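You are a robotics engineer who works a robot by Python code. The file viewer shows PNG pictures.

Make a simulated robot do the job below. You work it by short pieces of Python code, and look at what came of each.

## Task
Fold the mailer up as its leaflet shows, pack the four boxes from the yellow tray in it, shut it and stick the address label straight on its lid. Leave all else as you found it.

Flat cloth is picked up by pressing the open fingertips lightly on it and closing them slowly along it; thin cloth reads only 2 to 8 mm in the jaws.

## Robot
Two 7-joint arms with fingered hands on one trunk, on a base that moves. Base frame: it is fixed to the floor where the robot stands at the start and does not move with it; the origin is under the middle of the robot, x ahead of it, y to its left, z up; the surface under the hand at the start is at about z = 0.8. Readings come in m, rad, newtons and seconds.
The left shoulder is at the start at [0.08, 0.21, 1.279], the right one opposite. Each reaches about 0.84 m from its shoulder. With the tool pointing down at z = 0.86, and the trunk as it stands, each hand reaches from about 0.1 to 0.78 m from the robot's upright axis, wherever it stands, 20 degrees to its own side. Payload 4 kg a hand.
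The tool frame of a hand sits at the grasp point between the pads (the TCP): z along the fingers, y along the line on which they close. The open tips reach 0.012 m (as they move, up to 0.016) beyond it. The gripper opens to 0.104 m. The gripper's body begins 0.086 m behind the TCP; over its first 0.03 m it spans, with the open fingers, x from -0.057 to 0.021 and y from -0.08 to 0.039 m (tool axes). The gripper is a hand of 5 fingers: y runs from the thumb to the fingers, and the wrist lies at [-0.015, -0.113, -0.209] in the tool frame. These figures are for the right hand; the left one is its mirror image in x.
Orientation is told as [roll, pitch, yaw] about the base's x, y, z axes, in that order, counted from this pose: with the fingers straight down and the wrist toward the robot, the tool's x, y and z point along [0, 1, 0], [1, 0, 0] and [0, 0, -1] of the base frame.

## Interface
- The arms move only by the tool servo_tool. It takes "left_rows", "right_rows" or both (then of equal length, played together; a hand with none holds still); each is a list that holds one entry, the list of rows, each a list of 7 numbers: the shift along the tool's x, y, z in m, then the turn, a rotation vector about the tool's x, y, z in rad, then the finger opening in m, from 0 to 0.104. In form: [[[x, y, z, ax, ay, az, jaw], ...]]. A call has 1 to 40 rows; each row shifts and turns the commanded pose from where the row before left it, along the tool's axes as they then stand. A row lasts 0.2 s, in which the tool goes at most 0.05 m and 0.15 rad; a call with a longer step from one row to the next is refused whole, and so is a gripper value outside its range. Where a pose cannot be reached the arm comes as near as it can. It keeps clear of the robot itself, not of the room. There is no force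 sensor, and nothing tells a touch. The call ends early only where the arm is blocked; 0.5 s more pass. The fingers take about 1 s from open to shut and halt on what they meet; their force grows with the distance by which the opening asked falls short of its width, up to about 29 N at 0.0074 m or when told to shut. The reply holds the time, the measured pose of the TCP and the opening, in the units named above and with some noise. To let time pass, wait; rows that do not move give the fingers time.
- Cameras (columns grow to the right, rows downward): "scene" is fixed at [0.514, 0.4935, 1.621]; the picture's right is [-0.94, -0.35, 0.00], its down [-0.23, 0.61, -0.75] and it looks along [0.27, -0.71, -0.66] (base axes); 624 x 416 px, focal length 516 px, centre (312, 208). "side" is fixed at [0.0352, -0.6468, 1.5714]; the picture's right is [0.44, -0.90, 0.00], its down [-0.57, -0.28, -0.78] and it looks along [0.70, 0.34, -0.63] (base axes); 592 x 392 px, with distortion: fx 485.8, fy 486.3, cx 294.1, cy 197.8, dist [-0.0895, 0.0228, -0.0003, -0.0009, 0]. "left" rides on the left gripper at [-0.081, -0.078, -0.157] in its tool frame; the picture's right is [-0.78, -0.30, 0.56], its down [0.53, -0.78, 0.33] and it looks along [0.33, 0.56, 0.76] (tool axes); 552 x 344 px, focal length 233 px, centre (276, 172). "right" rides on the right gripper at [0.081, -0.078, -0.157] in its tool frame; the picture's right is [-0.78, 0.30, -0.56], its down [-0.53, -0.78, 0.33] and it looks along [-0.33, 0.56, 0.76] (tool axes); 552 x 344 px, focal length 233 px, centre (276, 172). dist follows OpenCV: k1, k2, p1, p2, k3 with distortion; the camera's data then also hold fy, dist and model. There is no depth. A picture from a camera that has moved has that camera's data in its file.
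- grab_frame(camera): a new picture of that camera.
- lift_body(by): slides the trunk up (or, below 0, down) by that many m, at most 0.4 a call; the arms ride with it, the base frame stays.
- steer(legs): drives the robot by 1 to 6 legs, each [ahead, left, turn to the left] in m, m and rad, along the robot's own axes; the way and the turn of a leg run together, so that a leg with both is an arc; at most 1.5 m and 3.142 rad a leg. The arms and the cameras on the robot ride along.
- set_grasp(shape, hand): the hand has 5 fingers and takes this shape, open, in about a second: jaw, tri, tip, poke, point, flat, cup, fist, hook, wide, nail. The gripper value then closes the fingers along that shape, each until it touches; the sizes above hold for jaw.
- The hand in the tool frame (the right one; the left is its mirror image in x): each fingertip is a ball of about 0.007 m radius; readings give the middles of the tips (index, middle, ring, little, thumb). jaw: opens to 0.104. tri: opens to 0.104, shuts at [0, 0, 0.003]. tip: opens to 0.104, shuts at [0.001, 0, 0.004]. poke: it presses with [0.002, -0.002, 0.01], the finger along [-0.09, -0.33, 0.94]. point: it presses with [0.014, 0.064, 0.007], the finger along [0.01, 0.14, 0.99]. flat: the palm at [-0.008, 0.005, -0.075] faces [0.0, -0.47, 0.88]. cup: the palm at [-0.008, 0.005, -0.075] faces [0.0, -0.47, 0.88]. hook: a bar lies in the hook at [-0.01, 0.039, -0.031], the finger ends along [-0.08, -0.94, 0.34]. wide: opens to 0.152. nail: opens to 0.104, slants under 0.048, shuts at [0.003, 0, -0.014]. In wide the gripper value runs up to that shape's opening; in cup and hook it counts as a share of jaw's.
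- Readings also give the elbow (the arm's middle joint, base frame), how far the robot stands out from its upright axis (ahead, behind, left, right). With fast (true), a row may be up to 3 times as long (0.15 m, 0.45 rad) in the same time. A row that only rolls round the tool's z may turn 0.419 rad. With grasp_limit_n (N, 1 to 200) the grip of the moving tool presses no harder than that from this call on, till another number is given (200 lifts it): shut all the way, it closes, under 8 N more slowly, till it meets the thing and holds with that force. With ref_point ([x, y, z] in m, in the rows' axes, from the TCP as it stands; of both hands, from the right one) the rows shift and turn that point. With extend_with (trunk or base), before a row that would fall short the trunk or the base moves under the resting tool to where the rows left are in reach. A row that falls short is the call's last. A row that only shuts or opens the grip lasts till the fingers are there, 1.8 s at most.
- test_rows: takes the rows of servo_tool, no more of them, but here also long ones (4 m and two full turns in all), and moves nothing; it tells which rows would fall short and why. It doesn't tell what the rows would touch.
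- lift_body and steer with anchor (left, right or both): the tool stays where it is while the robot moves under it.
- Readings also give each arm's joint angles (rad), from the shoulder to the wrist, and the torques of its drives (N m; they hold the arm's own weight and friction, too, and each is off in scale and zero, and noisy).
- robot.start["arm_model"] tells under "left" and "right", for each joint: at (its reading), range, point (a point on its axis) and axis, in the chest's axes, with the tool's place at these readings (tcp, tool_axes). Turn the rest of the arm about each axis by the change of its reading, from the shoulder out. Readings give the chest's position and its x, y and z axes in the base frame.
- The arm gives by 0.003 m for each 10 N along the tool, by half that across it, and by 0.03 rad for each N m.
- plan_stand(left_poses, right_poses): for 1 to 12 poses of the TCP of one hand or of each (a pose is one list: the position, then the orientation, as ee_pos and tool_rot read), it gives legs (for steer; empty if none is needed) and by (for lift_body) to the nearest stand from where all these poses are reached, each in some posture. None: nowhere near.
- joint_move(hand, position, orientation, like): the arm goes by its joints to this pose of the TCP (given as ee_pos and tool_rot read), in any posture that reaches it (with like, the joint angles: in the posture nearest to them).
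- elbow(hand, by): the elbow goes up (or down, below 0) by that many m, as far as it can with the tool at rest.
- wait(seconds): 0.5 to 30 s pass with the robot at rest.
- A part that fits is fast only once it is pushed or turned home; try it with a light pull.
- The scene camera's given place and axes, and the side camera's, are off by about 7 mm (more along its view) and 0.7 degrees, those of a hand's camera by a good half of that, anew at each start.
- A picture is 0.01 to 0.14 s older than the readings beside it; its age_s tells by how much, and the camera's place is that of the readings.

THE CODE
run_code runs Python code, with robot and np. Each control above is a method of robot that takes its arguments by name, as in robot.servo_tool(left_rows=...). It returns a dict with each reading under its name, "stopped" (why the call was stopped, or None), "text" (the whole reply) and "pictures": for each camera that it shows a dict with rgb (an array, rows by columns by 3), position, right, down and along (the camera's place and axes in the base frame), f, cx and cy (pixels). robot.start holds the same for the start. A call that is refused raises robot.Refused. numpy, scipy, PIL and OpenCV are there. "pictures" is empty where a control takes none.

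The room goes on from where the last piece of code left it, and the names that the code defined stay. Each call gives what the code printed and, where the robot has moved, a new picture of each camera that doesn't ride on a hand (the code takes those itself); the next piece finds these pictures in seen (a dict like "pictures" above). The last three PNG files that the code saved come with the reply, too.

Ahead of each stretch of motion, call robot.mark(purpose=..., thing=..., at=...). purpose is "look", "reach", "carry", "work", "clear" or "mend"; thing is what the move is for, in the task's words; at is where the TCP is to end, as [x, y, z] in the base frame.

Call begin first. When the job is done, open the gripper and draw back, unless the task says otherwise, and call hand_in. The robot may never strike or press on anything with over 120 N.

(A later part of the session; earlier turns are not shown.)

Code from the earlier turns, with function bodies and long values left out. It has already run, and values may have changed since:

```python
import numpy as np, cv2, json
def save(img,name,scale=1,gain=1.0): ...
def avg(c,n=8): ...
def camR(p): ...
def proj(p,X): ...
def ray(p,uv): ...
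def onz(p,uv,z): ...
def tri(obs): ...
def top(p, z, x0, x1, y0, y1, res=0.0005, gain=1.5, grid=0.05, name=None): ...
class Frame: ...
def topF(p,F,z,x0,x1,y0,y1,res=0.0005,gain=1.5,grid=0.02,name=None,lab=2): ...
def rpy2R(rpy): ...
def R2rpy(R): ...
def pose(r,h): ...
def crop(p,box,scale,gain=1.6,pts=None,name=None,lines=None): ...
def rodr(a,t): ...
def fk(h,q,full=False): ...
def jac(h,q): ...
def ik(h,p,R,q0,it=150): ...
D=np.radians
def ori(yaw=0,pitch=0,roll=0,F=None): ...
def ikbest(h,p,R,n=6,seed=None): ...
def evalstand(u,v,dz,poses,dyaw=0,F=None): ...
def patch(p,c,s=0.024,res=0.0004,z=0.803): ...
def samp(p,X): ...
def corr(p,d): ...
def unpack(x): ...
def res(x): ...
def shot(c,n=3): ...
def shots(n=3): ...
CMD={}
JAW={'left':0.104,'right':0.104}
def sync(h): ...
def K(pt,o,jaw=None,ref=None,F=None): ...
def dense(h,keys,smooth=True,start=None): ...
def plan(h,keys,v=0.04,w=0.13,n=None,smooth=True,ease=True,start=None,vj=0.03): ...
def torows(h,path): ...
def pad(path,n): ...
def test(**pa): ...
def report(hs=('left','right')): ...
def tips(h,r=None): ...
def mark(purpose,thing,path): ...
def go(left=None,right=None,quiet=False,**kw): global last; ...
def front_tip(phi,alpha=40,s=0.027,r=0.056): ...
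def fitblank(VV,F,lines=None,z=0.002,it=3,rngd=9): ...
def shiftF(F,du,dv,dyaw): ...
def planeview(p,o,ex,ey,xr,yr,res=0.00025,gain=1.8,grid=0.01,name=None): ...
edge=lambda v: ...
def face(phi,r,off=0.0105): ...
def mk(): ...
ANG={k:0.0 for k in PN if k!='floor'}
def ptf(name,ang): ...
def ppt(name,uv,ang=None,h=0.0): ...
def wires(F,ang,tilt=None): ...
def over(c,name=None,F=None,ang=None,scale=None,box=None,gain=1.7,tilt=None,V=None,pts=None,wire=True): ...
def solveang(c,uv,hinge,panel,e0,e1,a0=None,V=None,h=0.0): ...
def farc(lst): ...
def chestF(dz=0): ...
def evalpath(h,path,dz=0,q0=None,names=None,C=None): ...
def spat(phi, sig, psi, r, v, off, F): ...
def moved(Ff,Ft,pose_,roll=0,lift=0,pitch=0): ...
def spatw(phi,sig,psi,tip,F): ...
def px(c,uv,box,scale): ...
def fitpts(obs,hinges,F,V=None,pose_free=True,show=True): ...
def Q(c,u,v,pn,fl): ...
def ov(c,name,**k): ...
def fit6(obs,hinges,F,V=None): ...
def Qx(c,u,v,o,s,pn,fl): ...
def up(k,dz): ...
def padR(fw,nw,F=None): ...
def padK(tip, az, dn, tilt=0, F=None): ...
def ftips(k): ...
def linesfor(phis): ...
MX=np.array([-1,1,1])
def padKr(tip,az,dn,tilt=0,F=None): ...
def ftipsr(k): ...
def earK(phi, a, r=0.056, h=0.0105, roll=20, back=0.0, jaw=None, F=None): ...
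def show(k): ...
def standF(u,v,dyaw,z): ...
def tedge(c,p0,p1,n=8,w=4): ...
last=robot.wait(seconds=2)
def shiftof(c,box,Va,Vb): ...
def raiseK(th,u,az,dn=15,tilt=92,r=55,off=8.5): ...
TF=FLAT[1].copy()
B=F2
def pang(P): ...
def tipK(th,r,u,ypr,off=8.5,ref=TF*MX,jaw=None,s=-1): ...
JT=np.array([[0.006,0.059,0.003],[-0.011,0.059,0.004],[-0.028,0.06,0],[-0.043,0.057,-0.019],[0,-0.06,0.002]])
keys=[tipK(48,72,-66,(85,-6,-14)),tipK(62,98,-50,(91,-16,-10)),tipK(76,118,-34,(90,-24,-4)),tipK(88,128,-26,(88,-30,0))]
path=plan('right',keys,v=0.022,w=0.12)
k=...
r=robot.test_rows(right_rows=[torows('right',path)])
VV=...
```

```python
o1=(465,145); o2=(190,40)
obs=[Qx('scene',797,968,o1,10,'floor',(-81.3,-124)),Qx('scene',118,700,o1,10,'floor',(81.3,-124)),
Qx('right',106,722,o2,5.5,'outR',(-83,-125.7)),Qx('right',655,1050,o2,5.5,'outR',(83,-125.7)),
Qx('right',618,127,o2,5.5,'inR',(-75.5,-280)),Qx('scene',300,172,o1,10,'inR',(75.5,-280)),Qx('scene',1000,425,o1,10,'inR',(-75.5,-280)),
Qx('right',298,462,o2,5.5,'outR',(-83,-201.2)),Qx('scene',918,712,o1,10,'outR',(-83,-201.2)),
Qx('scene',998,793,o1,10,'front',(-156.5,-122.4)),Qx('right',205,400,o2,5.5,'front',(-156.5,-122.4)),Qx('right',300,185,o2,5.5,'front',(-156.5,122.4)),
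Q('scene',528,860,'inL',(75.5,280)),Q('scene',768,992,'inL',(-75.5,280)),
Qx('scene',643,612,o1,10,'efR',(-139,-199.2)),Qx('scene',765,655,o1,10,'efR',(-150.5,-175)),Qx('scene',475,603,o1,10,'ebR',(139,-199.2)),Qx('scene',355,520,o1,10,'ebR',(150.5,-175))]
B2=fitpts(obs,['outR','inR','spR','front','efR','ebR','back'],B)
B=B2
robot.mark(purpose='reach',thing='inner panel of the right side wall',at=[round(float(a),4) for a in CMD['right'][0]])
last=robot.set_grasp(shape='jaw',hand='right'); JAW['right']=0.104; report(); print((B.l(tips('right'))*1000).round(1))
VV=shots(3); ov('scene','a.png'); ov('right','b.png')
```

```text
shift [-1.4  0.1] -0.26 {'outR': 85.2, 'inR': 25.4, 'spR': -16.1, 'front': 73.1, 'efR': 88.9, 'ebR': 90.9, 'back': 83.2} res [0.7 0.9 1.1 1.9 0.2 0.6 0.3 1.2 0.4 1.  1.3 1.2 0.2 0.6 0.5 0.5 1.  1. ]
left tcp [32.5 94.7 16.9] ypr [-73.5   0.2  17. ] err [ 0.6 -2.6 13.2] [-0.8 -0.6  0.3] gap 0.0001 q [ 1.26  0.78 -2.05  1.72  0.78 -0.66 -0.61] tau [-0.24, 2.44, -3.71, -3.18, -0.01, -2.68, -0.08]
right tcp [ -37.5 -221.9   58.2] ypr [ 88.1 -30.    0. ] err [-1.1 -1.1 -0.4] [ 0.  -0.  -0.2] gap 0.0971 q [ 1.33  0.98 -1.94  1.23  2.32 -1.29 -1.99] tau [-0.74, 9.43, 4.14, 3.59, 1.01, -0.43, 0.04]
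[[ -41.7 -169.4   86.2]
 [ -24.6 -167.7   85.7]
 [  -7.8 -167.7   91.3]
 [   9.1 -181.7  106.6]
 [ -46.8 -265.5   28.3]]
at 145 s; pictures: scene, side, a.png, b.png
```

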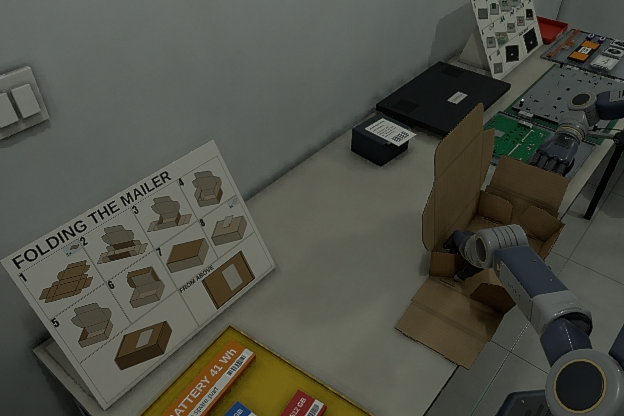

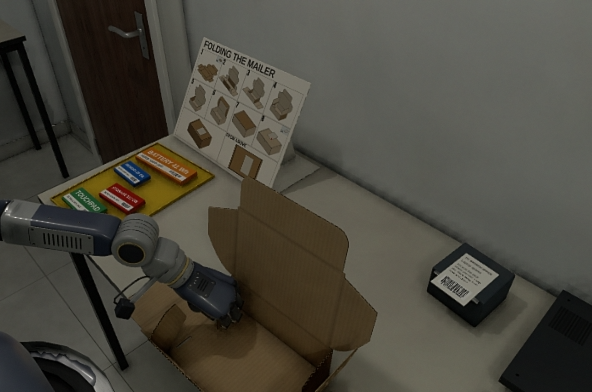

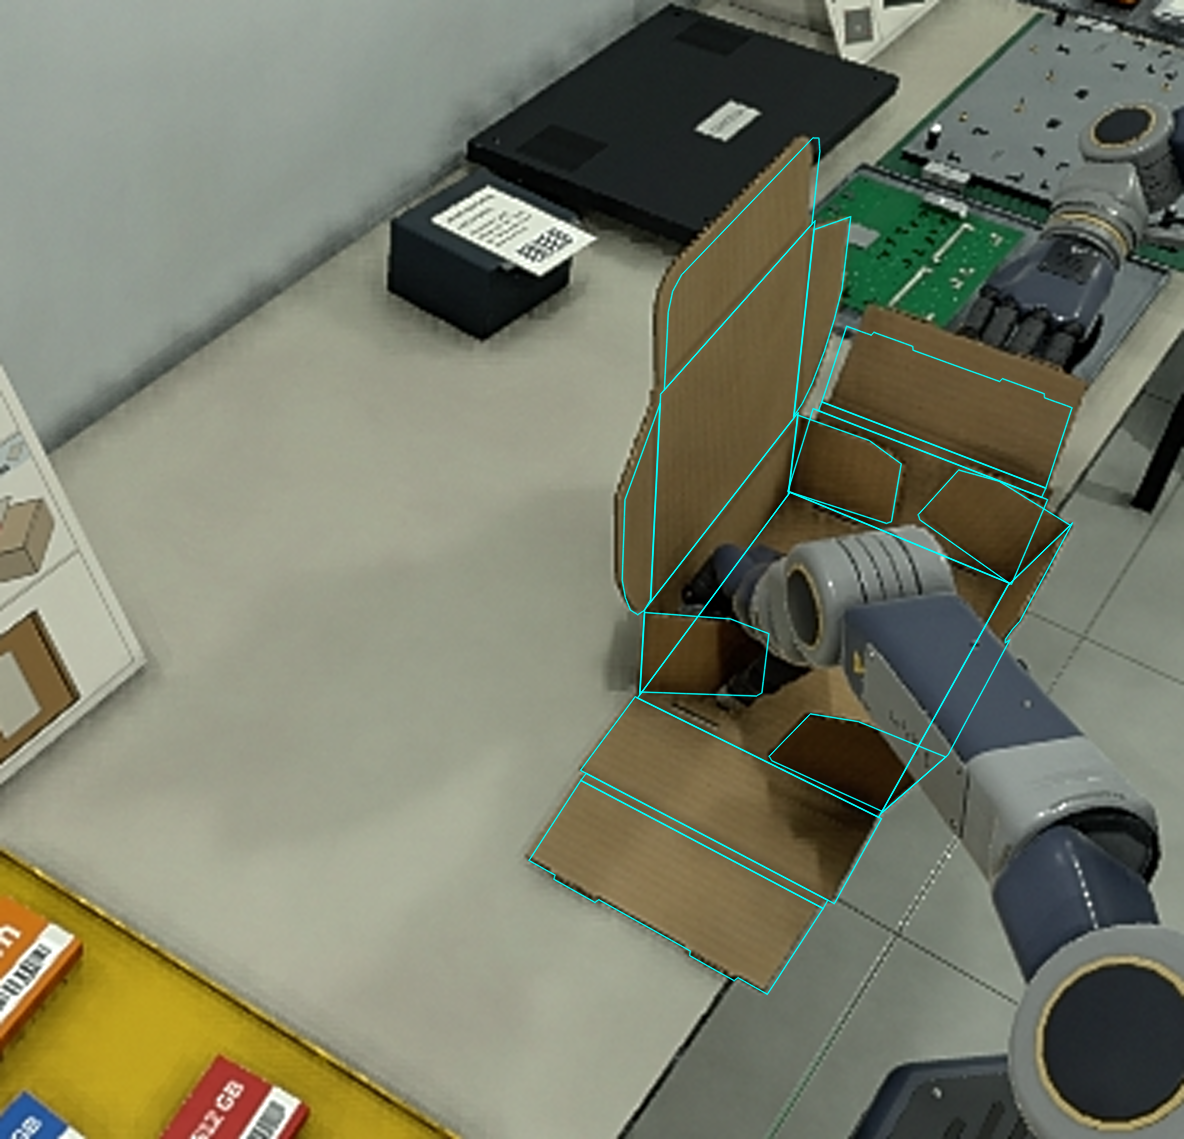

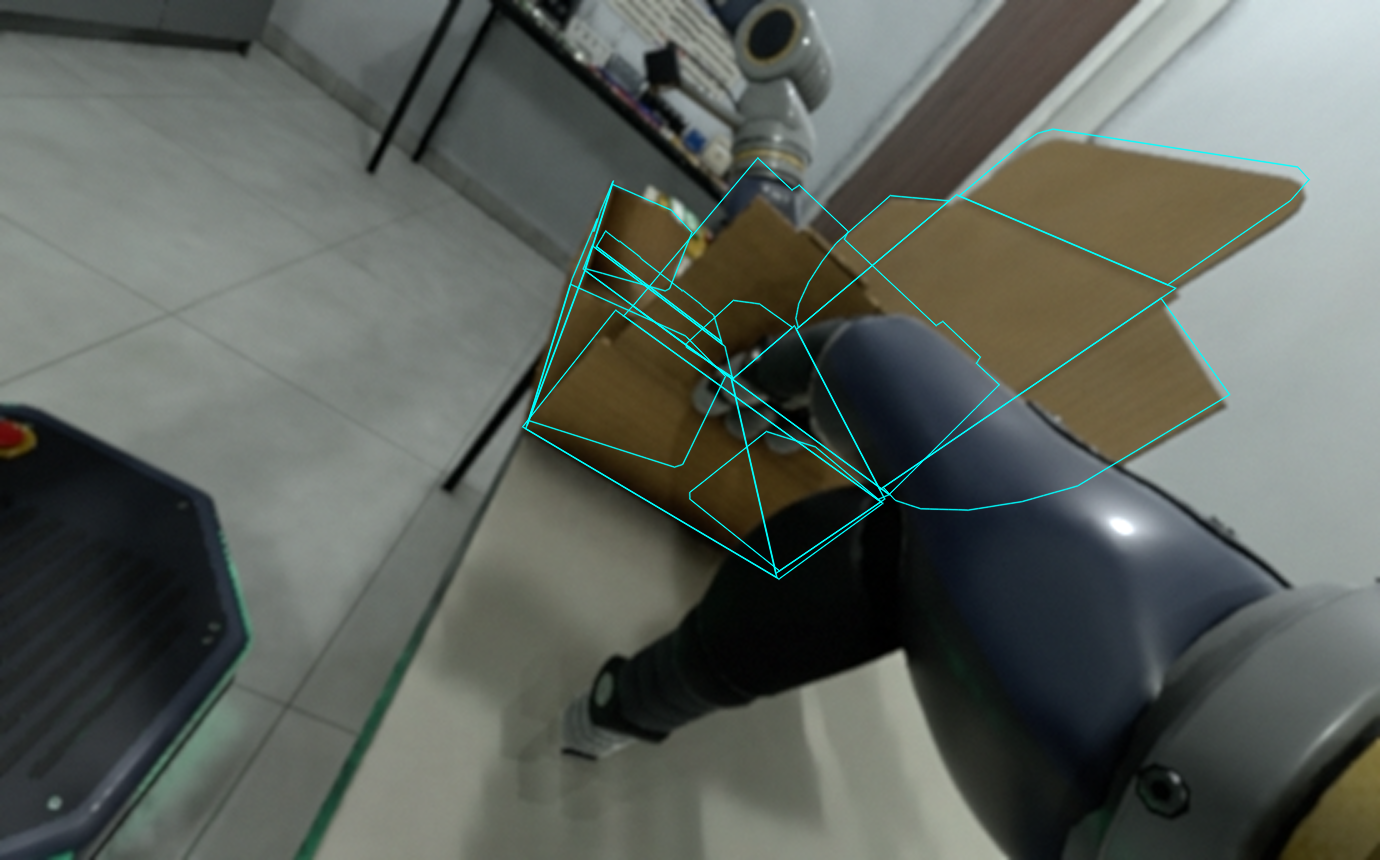

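```python
def jawK(tip,pitch,op,u=-33,sg=-1,yaw=90,roll=0):
    # tip=(s,z) of the middle fingertip, s inward from the side crease; sg=-1 right, +1 left
    ref=np.array([0,op/2+0.007,0.004])
    return K(np.array([u,sg*(125.7-tip[0]),tip[1]])/1000,(-sg*yaw,pitch,-sg*roll),jaw=op,ref=ref)
def intip(phi,r=48,off=8.5):
    p=D(phi); return np.array([7*np.sin(p/2)+r*np.sin(p)-off*np.cos(p),77+7*np.cos(p/2)+r*np.cos(p)+off*np.sin(p)])
def rollK(phi,th,r=48,off=8.5,**k):
    t=intip(phi,r,off); d=t-np.array(th); return jawK(t,-np.degrees(np.arctan2(d[1],d[0])),np.linalg.norm(d)/1000-0.015,**k)
def jt(k):
    o=k[2]; return (B.l(k[0]+np.array([[-0.011,o/2+0.007,0.004],[0,-o/2-0.008,0.002]])@k[1].T)*1000).round().tolist()
keys=[jawK((-22,112),-38,0.104,u=-35,yaw=89),jawK(intip(10),-46,0.104),jawK(intip(45),-48,0.098),jawK(intip(72),-43,0.078),rollK(100,(-10,43))]
path=plan('right',keys,v=0.022,w=0.10,vj=0.014)
for k in path: print(jt(k),round(k[2],3))
evalpath('right',path,q0=np.array(last['right_joint angles']))
r=robot.test_rows(right_rows=[torows('right',path)]); print(r['text'][:60])
```

```text
[[-24.0, -161.0, 96.0], [-38.0, -262.0, 32.0]] 0.104
[[-24.0, -148.0, 112.0], [-37.0, -243.0, 40.0]] 0.104
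[[-23.0, -136.0, 126.0], [-34.0, -224.0, 46.0]] 0.104
[[-22.0, -120.0, 132.0], [-33.0, -203.0, 48.0]] 0.103
[[-22.0, -103.0, 127.0], [-33.0, -182.0, 43.0]] 0.1
[[-22.0, -89.0, 118.0], [-33.0, -162.0, 41.0]] 0.091
[[-22.0, -79.0, 106.0], [-33.0, -149.0, 44.0]] 0.079
[[-22.0, -73.0, 95.0], [-33.0, -141.0, 44.0]] 0.07
[[-22.0, -71.0, 85.0], [-33.0, -137.0, 45.0]] 0.062
[[-22.0, -72.0, 82.0], [-33.0, -137.0, 45.0]] 0.06
0     err 0.000 0.00 marg 0.40 j6 [ 1.38  0.63 -1.48  1.21  1.85 -1.61 -1.84] elb [ 0.09 -0.38 -0.24] wr [ 0.39 -0.4  -0.3 ] wr_h 0.181
1     err 0.000 0.00 marg 0.36 j6 [ 1.35  0.6  -1.45  1.19  1.89 -1.64 -1.84] elb [ 0.09 -0.38 -0.25] wr [ 0.39 -0.39 -0.3 ] wr_h 0.174
2     err 0.000 0.00 marg 0.33 j6 [ 1.31  0.56 -1.4   1.16  1.94 -1.68 -1.85] elb [ 0.1  -0.37 -0.25] wr [ 0.39 -0.39 -0.31] wr_h 0.164
3     err 0.000 0.00 marg 0.32 j6 [ 1.28  0.52 -1.36  1.15  1.95 -1.69 -1.85] elb [ 0.1  -0.35 -0.26] wr [ 0.39 -0.37 -0.32] wr_h 0.154
4     err 0.000 0.00 marg 0.33 j6 [ 1.25  0.47 -1.34  1.14  1.92 -1.68 -1.86] elb [ 0.1  -0.34 -0.27] wr [ 0.39 -0.35 -0.33] wr_h 0.144
5     err 0.000 0.00 marg 0.36 j6 [ 1.24  0.43 -1.34  1.16  1.88 -1.65 -1.85] elb [ 0.1  -0.33 -0.27] wr [ 0.39 -0.34 -0.34] wr_h 0.141
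6     err 0.000 0.00 marg 0.41 j6 [ 1.26  0.41 -1.37  1.23  1.81 -1.6  -1.81] elb [ 0.1  -0.33 -0.28] wr [ 0.39 -0.32 -0.33] wr_h 0.152
7     err 0.000 0.00 marg 0.47 j6 [ 1.28  0.41 -1.42  1.3   1.73 -1.54 -1.75] elb [ 0.09 -0.33 -0.28] wr [ 0.39 -0.31 -0.31] wr_h 0.166
8     err 0.000 0.00 marg 0.53 j6 [ 1.29  0.43 -1.47  1.37  1.67 -1.48 -1.69] elb [ 0.09 -0.33 -0.27] wr [ 0.39 -0.29 -0.3 ] wr_h 0.181
9     err 0.000 0.00 marg 0.55 j6 [ 1.29  0.44 -1.5   1.39  1.65 -1.46 -1.66] elb [ 0.09 -0.34 -0.27] wr [ 0.39 -0.29 -0.29] wr_h 0.187
every row is in reach
right fingertips at the last pose, as
at 145 s; pictures: scene, side
```

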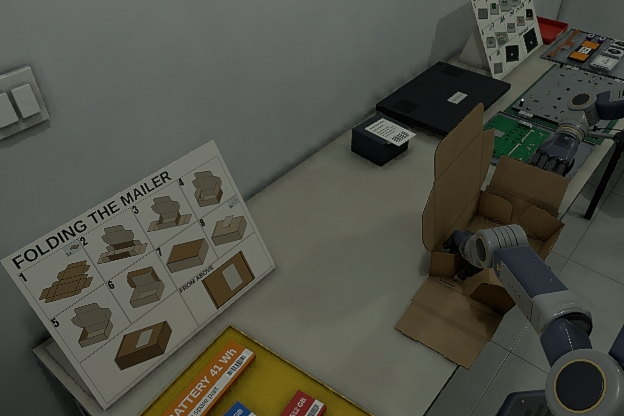

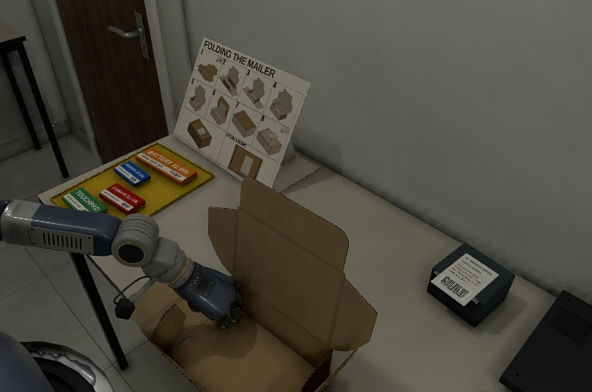

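```python
mark('work','inner panel of the right side wall',path); go(right=path)
print((B.l(tips('right'))*1000).round(1))
VV=shots(3); ANG.update(outR=90,spR=45,inR=55,efR=90,ebR=90,back=82.5)
ov('scene','a.png'); ov('right','b.png'); crop(VV['scene'],(465,145,585,265),10,2.8,name='c.png')
```

```text
t 147.4 chest z 1.2772
left tcp [32.5 94.8 16.8] ypr [-73.5   0.2  17. ] err [ 0.6 -2.5 13.1] [-0.9 -0.6  0.3] gap 0.0001 q [ 1.26  0.78 -2.05  1.72  0.78 -0.66 -0.61] tau [-0.45, 2.48, -3.77, -2.84, -0.1, -2.98, -0.1]
right tcp [ -33.9 -104.5   69.5] ypr [ 89.9 -31.3   0. ] err [-0.9  0.8  3.5] [ 0.3 -0.  -0.1] gap 0.0611 q [ 1.2   0.88 -1.96  1.42  2.24 -1.04 -1.82] tau [-1.24, 6.47, 2.95, 3.35, 0.45, -0.01, -0.04]
[[ -38.8  -70.3   85.4]
 [ -23.2  -68.2   86.4]
 [  -7.1  -69.3   90.7]
 [   7.8  -73.8  103. ]
 [ -32.9 -131.5   47.9]]
at 148 s; pictures: scene, side, a.png, b.png, c.png
```

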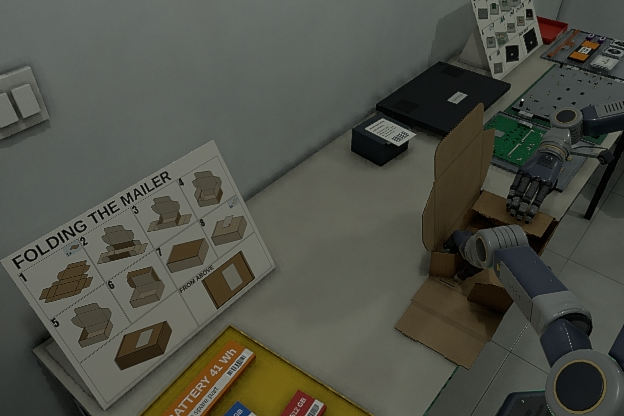

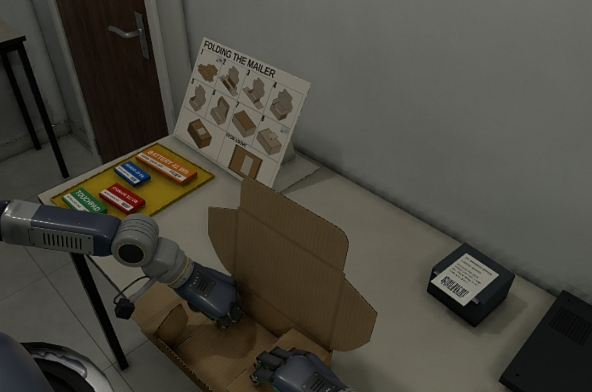

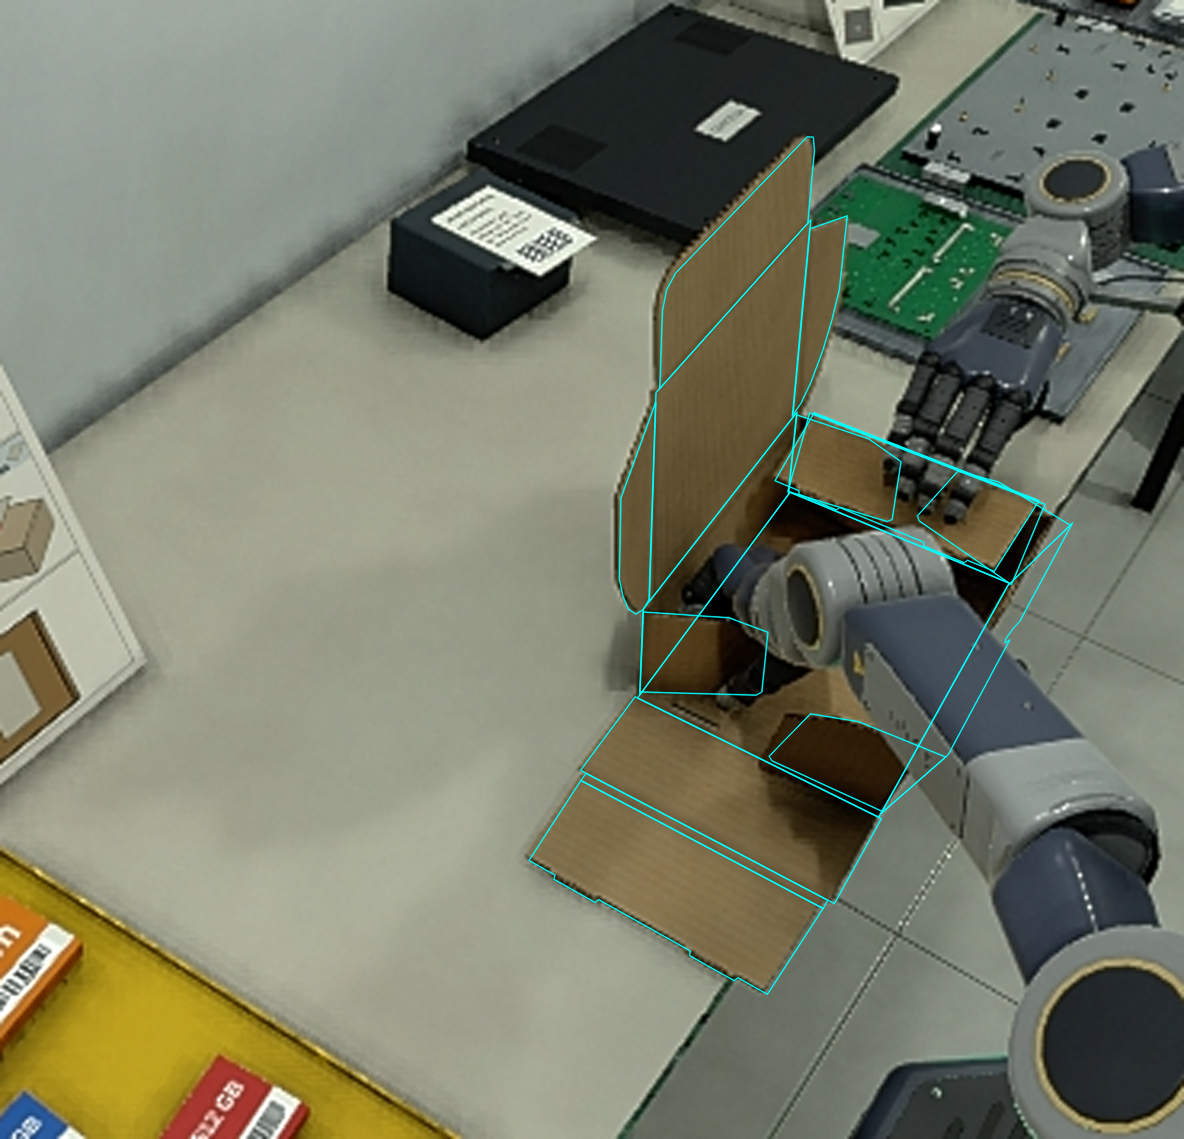

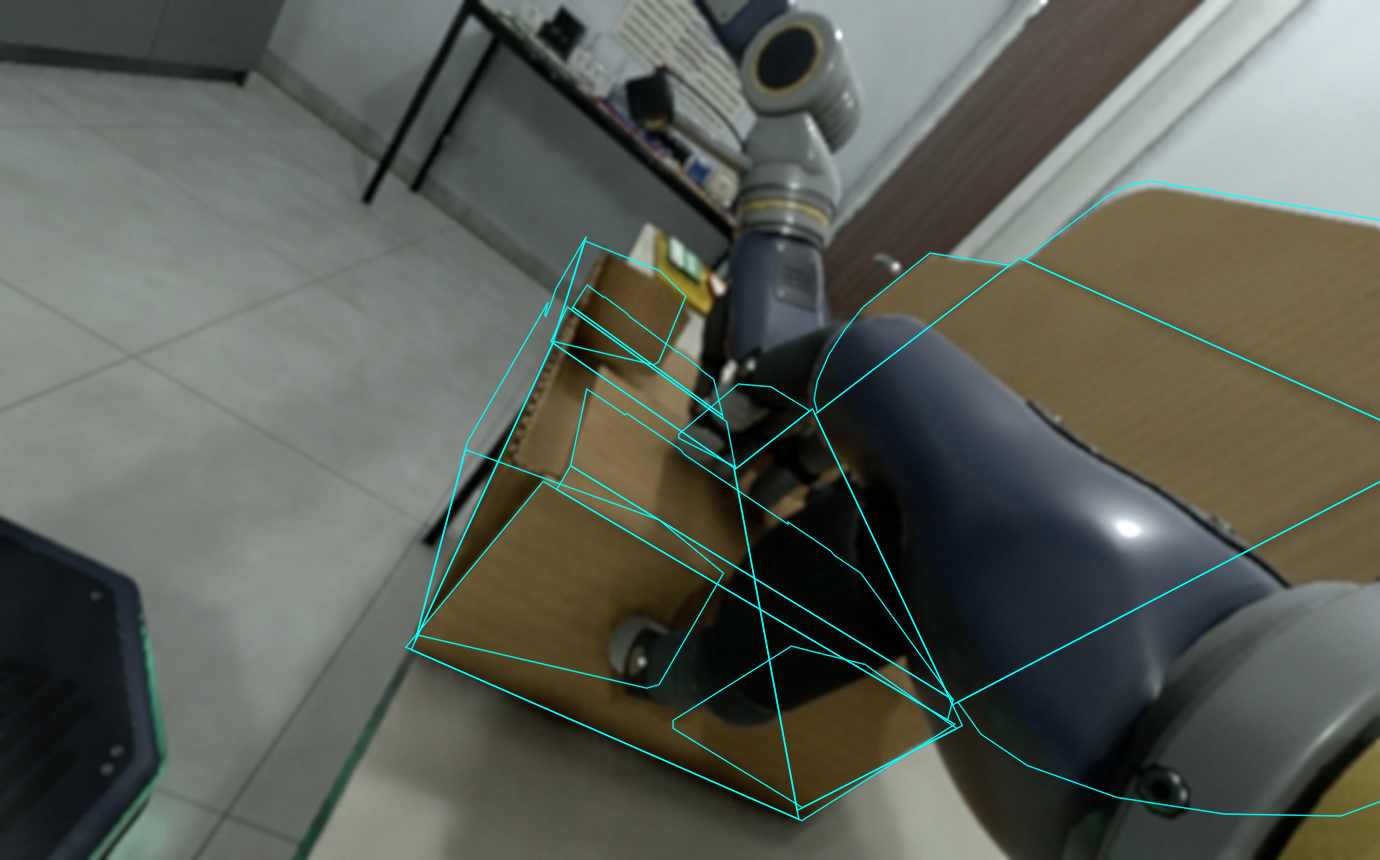

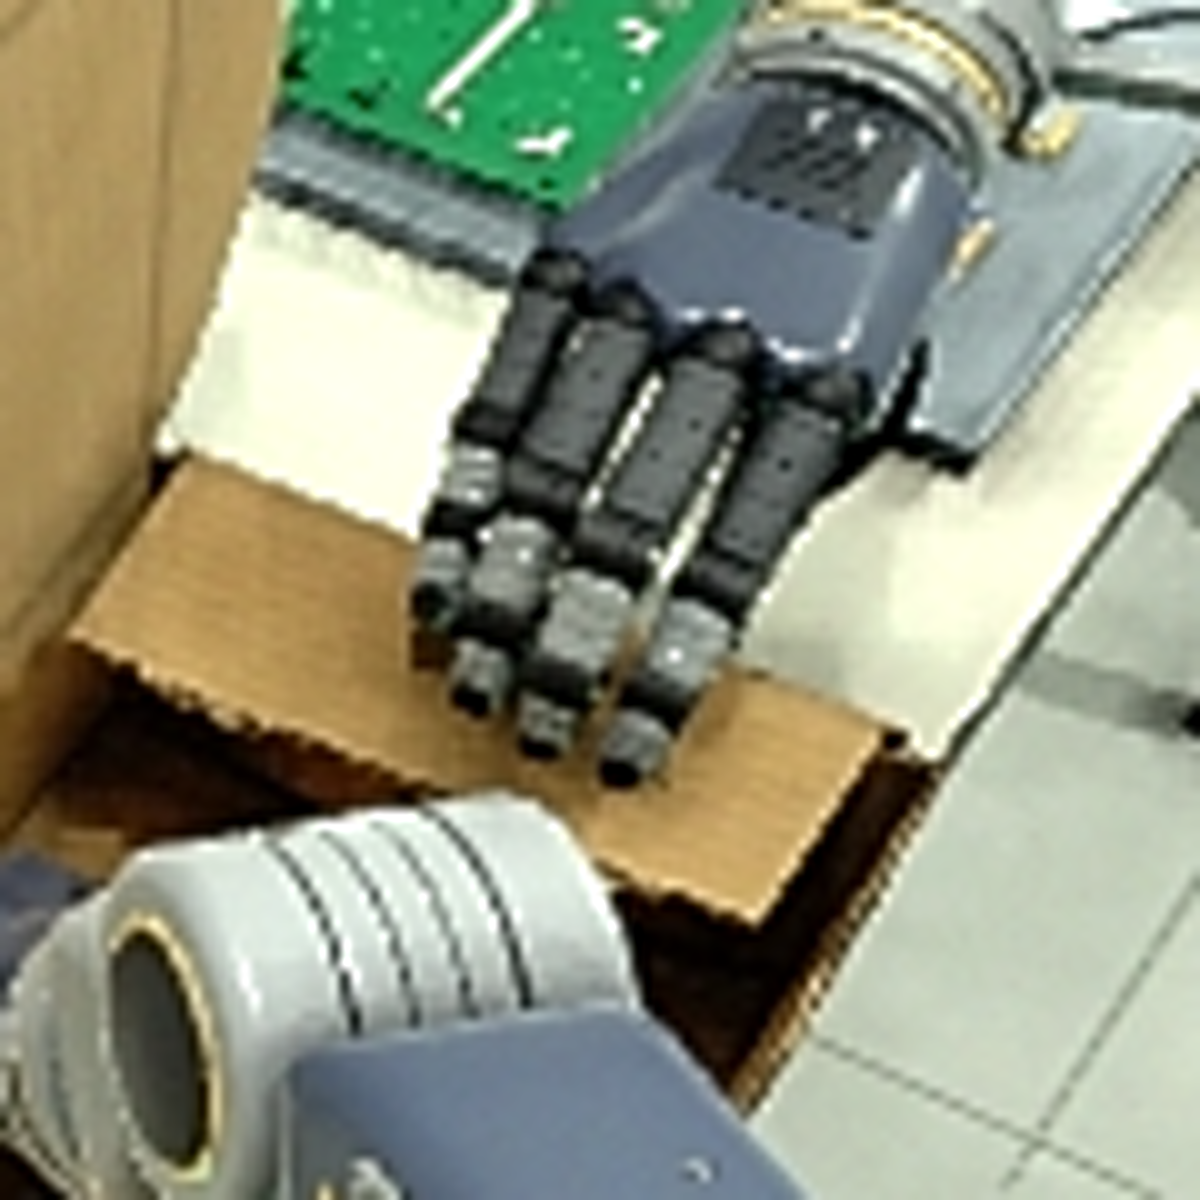

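```python
ANG.update(front=83)
obs=[Qx('scene',68,638,o1,10,'inR',(75.5,-280)),Qx('scene',760,922,o1,10,'inR',(-75.5,-280)),Qx('scene',190,455,o1,10,'inR',(79,-208.2)),Qx('scene',885,730,o1,10,'inR',(-79,-208.2)),
Qx('scene',938,765,o1,10,'front',(-156.5,-122.4)),Q('right',507,460,'front',(-156.5,-122.4)),Q('right',603,252,'front',(-156.5,122.4)),Q('right',548,480,'outR',(-83,-201.2)),Q('right',600,368,'inR',(-75.5,-280)),Q('right',408,650,'outR',(-83,-125.7)),Q('right',800,820,'outR',(83,-125.7))]
B2=fitpts(obs,['outR','inR','spR','front'],B)
keys=[rollK(118,(-11,42)),rollK(137,(-11,40)),rollK(155,(-11,37))]
path=plan('right',keys,v=0.014,w=0.08,vj=0.008)
for k in path: print(jt(k),round(k[2],3),np.degrees(R2rpy(B.R.T@k[1]))[::-1].round())
print(np.array(torows('right',path))[:,6])
r=robot.test_rows(right_rows=[torows('right',path)]); print(r['text'][:60])
if 'every row is in reach' in r['text']:
    mark('work','inner panel of the right side wall',path); go(right=path)
    print((B.l(tips('right'))*1000).round(1))
    VV=shots(3); ANG.update(spR=75,inR=80)
    ov('left','a.png'); ov('right','b.png'); crop(VV['scene'],(465,145,585,265),10,2.8,name='c.png',lines=wires(B,ANG))
```

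```text
shift [ 0.5 -0.3] 0.13 {'outR': 91.6, 'inR': 20.4, 'spR': 69.6, 'front': 80.9} res [0.4 0.5 1.  0.2 1.5 1.1 3.  0.7 0.6 0.4 1.1]
[[-22.0, -72.0, 78.0], [-33.0, -137.0, 45.0]] 0.058 [ 90. -29.   0.]
[[-22.0, -72.0, 72.0], [-33.0, -137.0, 44.0]] 0.055 [ 90. -24.   0.]
[[-22.0, -73.0, 65.0], [-33.0, -137.0, 44.0]] 0.052 [ 90. -20.   0.]
[[-22.0, -76.0, 59.0], [-33.0, -137.0, 43.0]] 0.048 [ 90. -16.   0.]
[[-22.0, -79.0, 53.0], [-33.0, -137.0, 42.0]] 0.044 [ 90. -12.   0.]
[[-22.0, -83.0, 47.0], [-33.0, -137.0, 41.0]] 0.039 [90. -8.  0.]
[[-22.0, -88.0, 41.0], [-33.0, -137.0, 40.0]] 0.033 [90. -4.  0.]
[[-22.0, -91.0, 39.0], [-33.0, -137.0, 39.0]] 0.031 [90. -2.  0.]
[0.05811501 0.05530778 0.05244392 0.048253   0.04406207 0.03892443
 0.03315802 0.03085145]
every row is in reach
right fingertips at the last pose, as 
STOP stopped in row 8 (right hand): the arm was blocked; the commanded pose is now the measured one ['stopped in row 8 (right hand): the arm was blocked; the commanded pose is now the measured one']
t 149.8 chest z 1.2773
left tcp [35.4 95.6 16.8] ypr [-73.2   0.   17.3] err [ 3.5 -1.7 13.1] [-1.  -0.9  0.6] gap 0.0001 q [ 1.26  0.78 -2.05  1.72  0.78 -0.65 -0.61] tau [-0.68, 2.03, 1.55, 6.17, 0.01, 0.98, -0.05]
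right tcp [ -28.7 -101.4   76.6] ypr [ 89.9 -10.5  -0.7] err [ 4.3 12.  34.8] [ 8.5 -0.7 -0.1] gap 0.0468 q [ 1.    1.17 -2.05  1.66  1.98 -0.71 -1.33] tau [-1.78, 7.47, 2.34, 2.37, -0.19, 0.32, -0.07]
[[ -34.3  -70.9   77.9]
 [ -17.4  -68.6   79.3]
 [  -2.2  -71.8   82. ]
 [  14.   -74.8   94.6]
 [ -29.7 -129.3   69.3]]
at 150 s; pictures: scene, side, a.png, b.png, c.png
```

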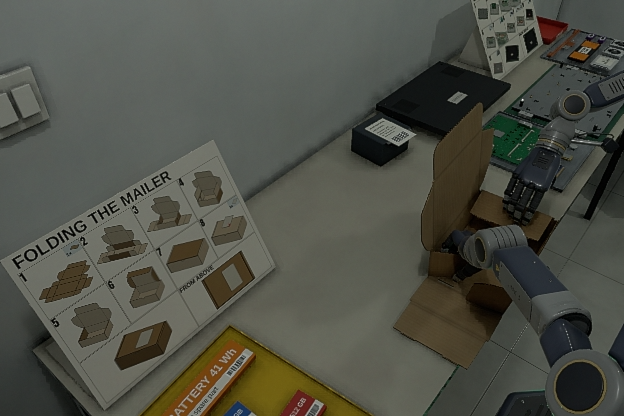

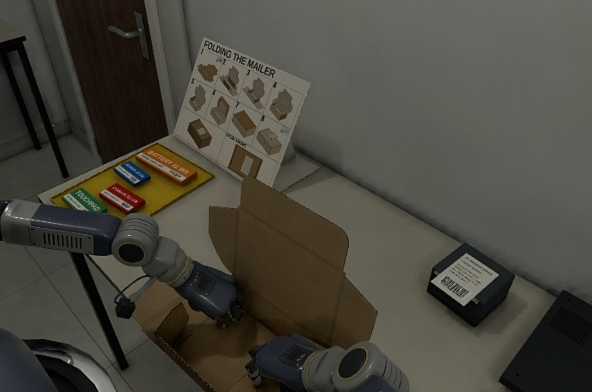

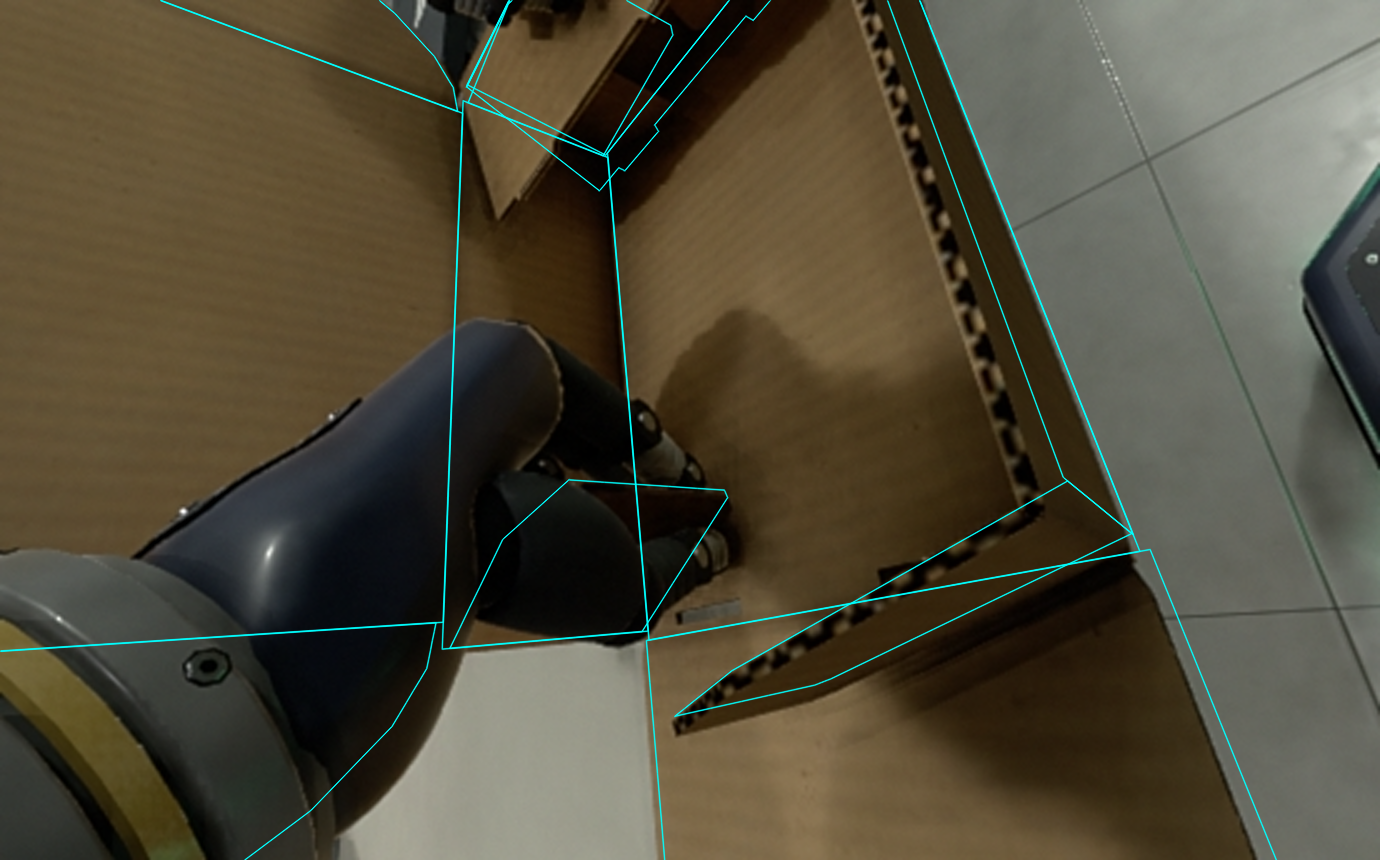

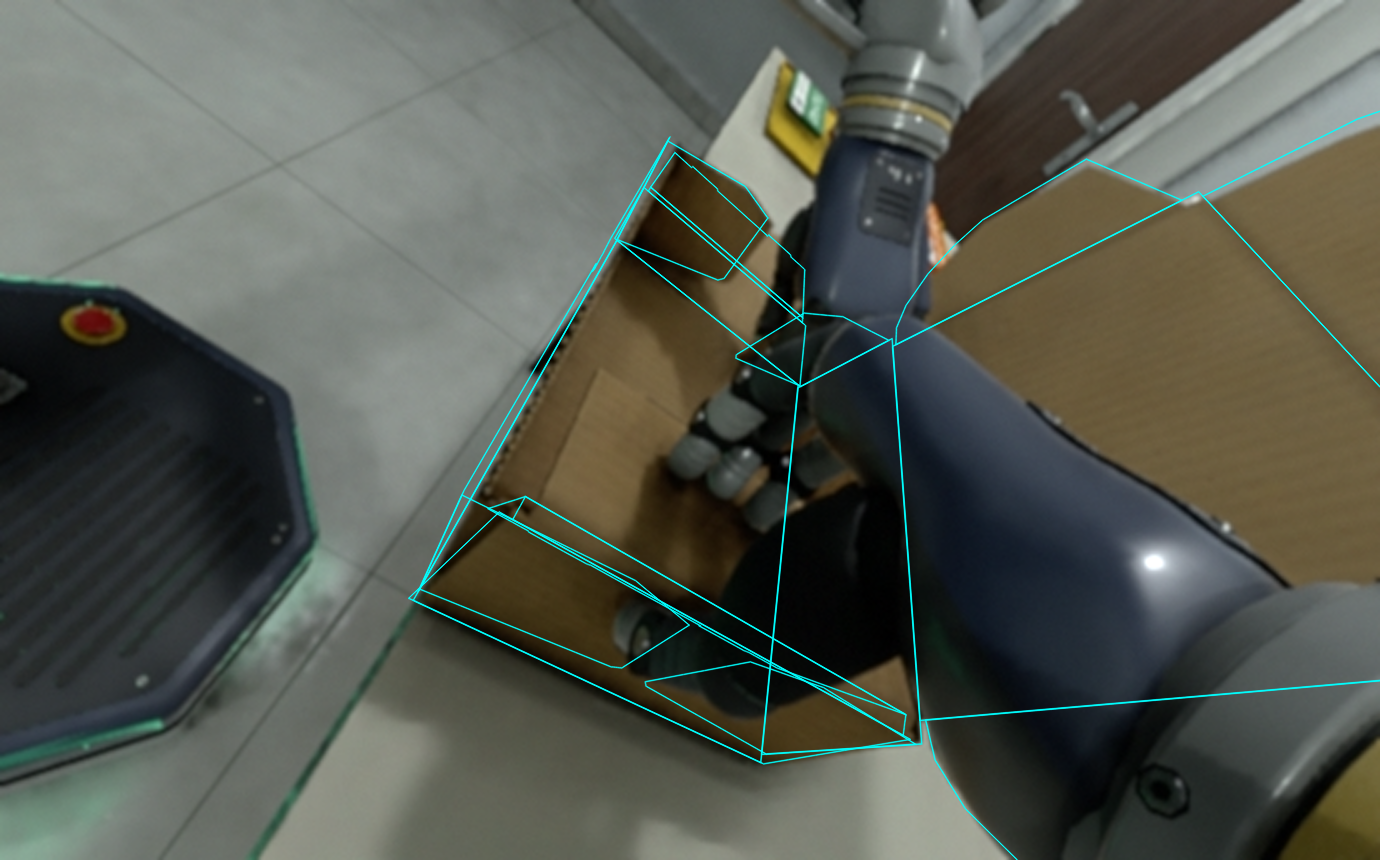

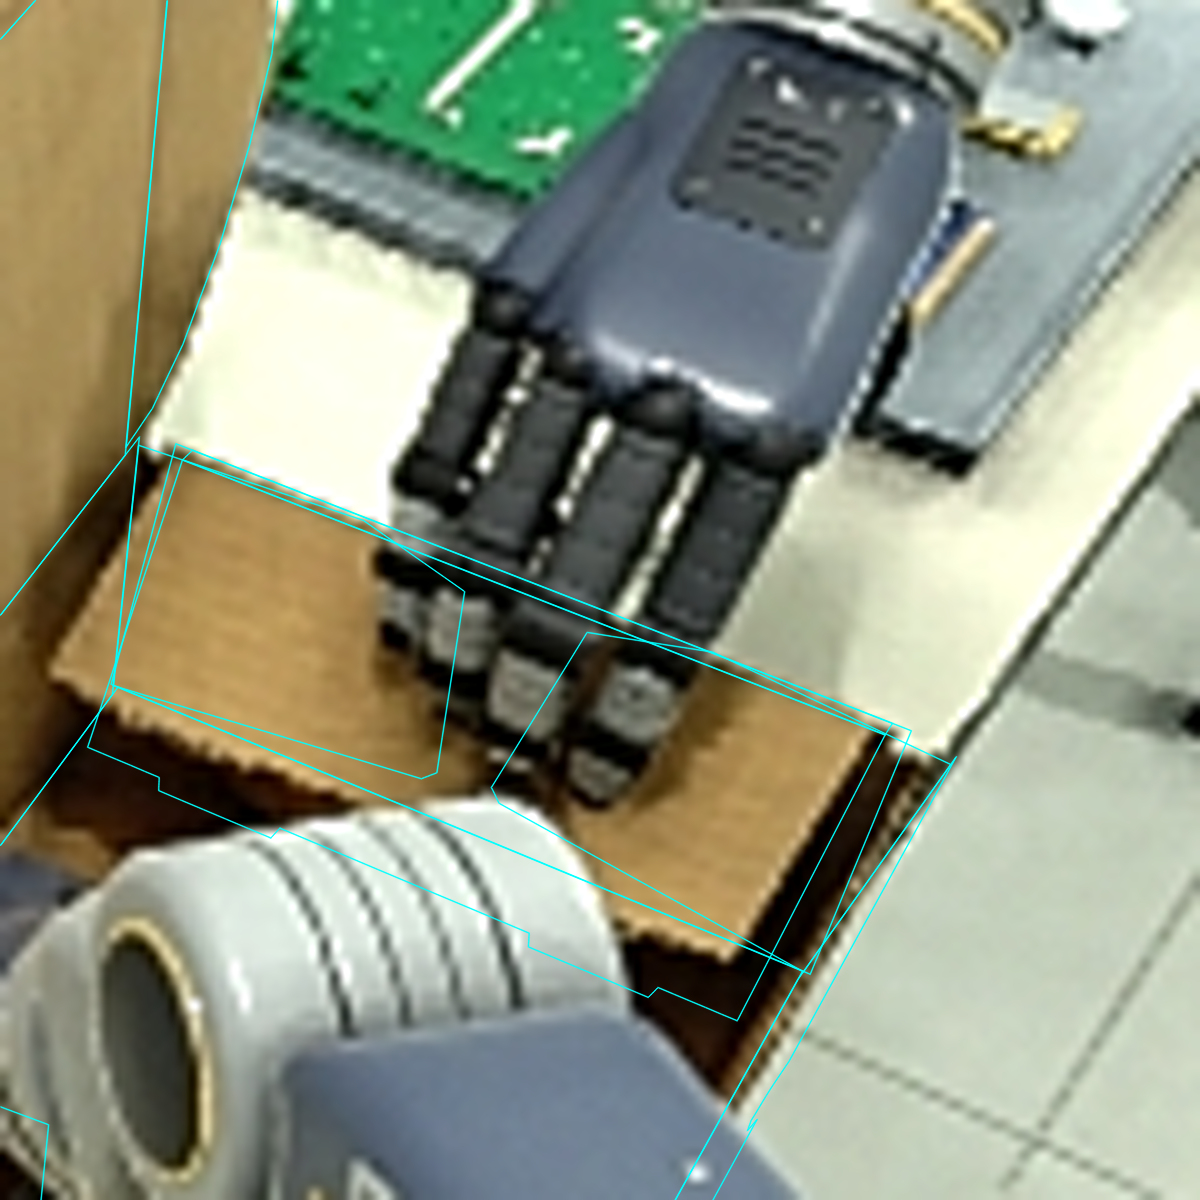

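```python
sync('right')
VV=shots(8)
def gam(p,box,scale,g=0.5,name=None,gain=1.0,lines=None):
    q=dict(p); q['rgb']=255*np.clip(np.asarray(p['rgb'],float)/255*gain,0,1)**g
    return crop(q,box,scale,1.0,name=name,lines=lines)
gam(VV['left'],(160,0,380,110),6.3,0.55,'a.png',3.0)
gam(VV['scene'],(465,185,570,265),12,0.55,'b.png',3.0)
gam(VV['side'],(170,290,360,392),7,0.55,'c.png',3.0)
print(last['text'])
```

```text
clock: 149.8
left_ee_pos: [0.4807, -0.2765, 0.8168]
left_tool_rot: [0.302, 0.0, -1.559]
left_finger_gap: 0.0001
left_shape: jaw
left_fingertips: [[-0.0063, 0.0041, 0.0024], [0.0102, 0.0037, 0.0022], [0.0275, 0.0012, -0.0008], [0.0412, 0.003, -0.0121], [-0.0012, -0.0079, 0.0018]]
left_joint angles: [1.265, 0.778, -2.053, 1.721, 0.777, -0.653, -0.607]
left_joint torques: [-0.68, 2.03, 1.55, 6.17, 0.01, 0.98, -0.05]
left_elbow: [0.3071, 0.108, 1.0707]
right_ee_pos: [0.3645, -0.4481, 0.8766]
right_tool_rot: [-0.012, -0.184, 1.289]
right_finger_gap: 0.0468
right_shape: jaw
right_fingertips: [[0.0057, 0.0303, 0.0042], [-0.0113, 0.0328, 0.0035], [-0.0265, 0.0302, 0.0004], [-0.0429, 0.0295, -0.0123], [0.001, -0.0287, 0.0021]]
right_joint angles: [0.997, 1.171, -2.049, 1.66, 1.976, -0.712, -1.33]
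right_joint torques: [-1.78, 7.47, 2.34, 2.37, -0.19, 0.32, -0.07]
right_elbow: [0.1001, -0.7481, 1.1665]
right joints allow a turn about the tool's z of: [0.349, -2.793]
trunk travel left (down, up): [-0.654, 0.186]
robot x, y, heading: [0.0466, -0.2494, -0.337]
stands out: [0.468, 0.27, 0.498, 0.522]
chest position: [0.0472, -0.249, 1.2773]
chest axes: [[0.9431, -0.3325, -0.0012], [0.3325, 0.9431, 0.0008], [0.0008, -0.0011, 1.0]]
stopped in row 8 (right hand): the arm was blocked; the commanded pose is now the measured one
at 150 s; pictures: a.png, b.png, c.png
```

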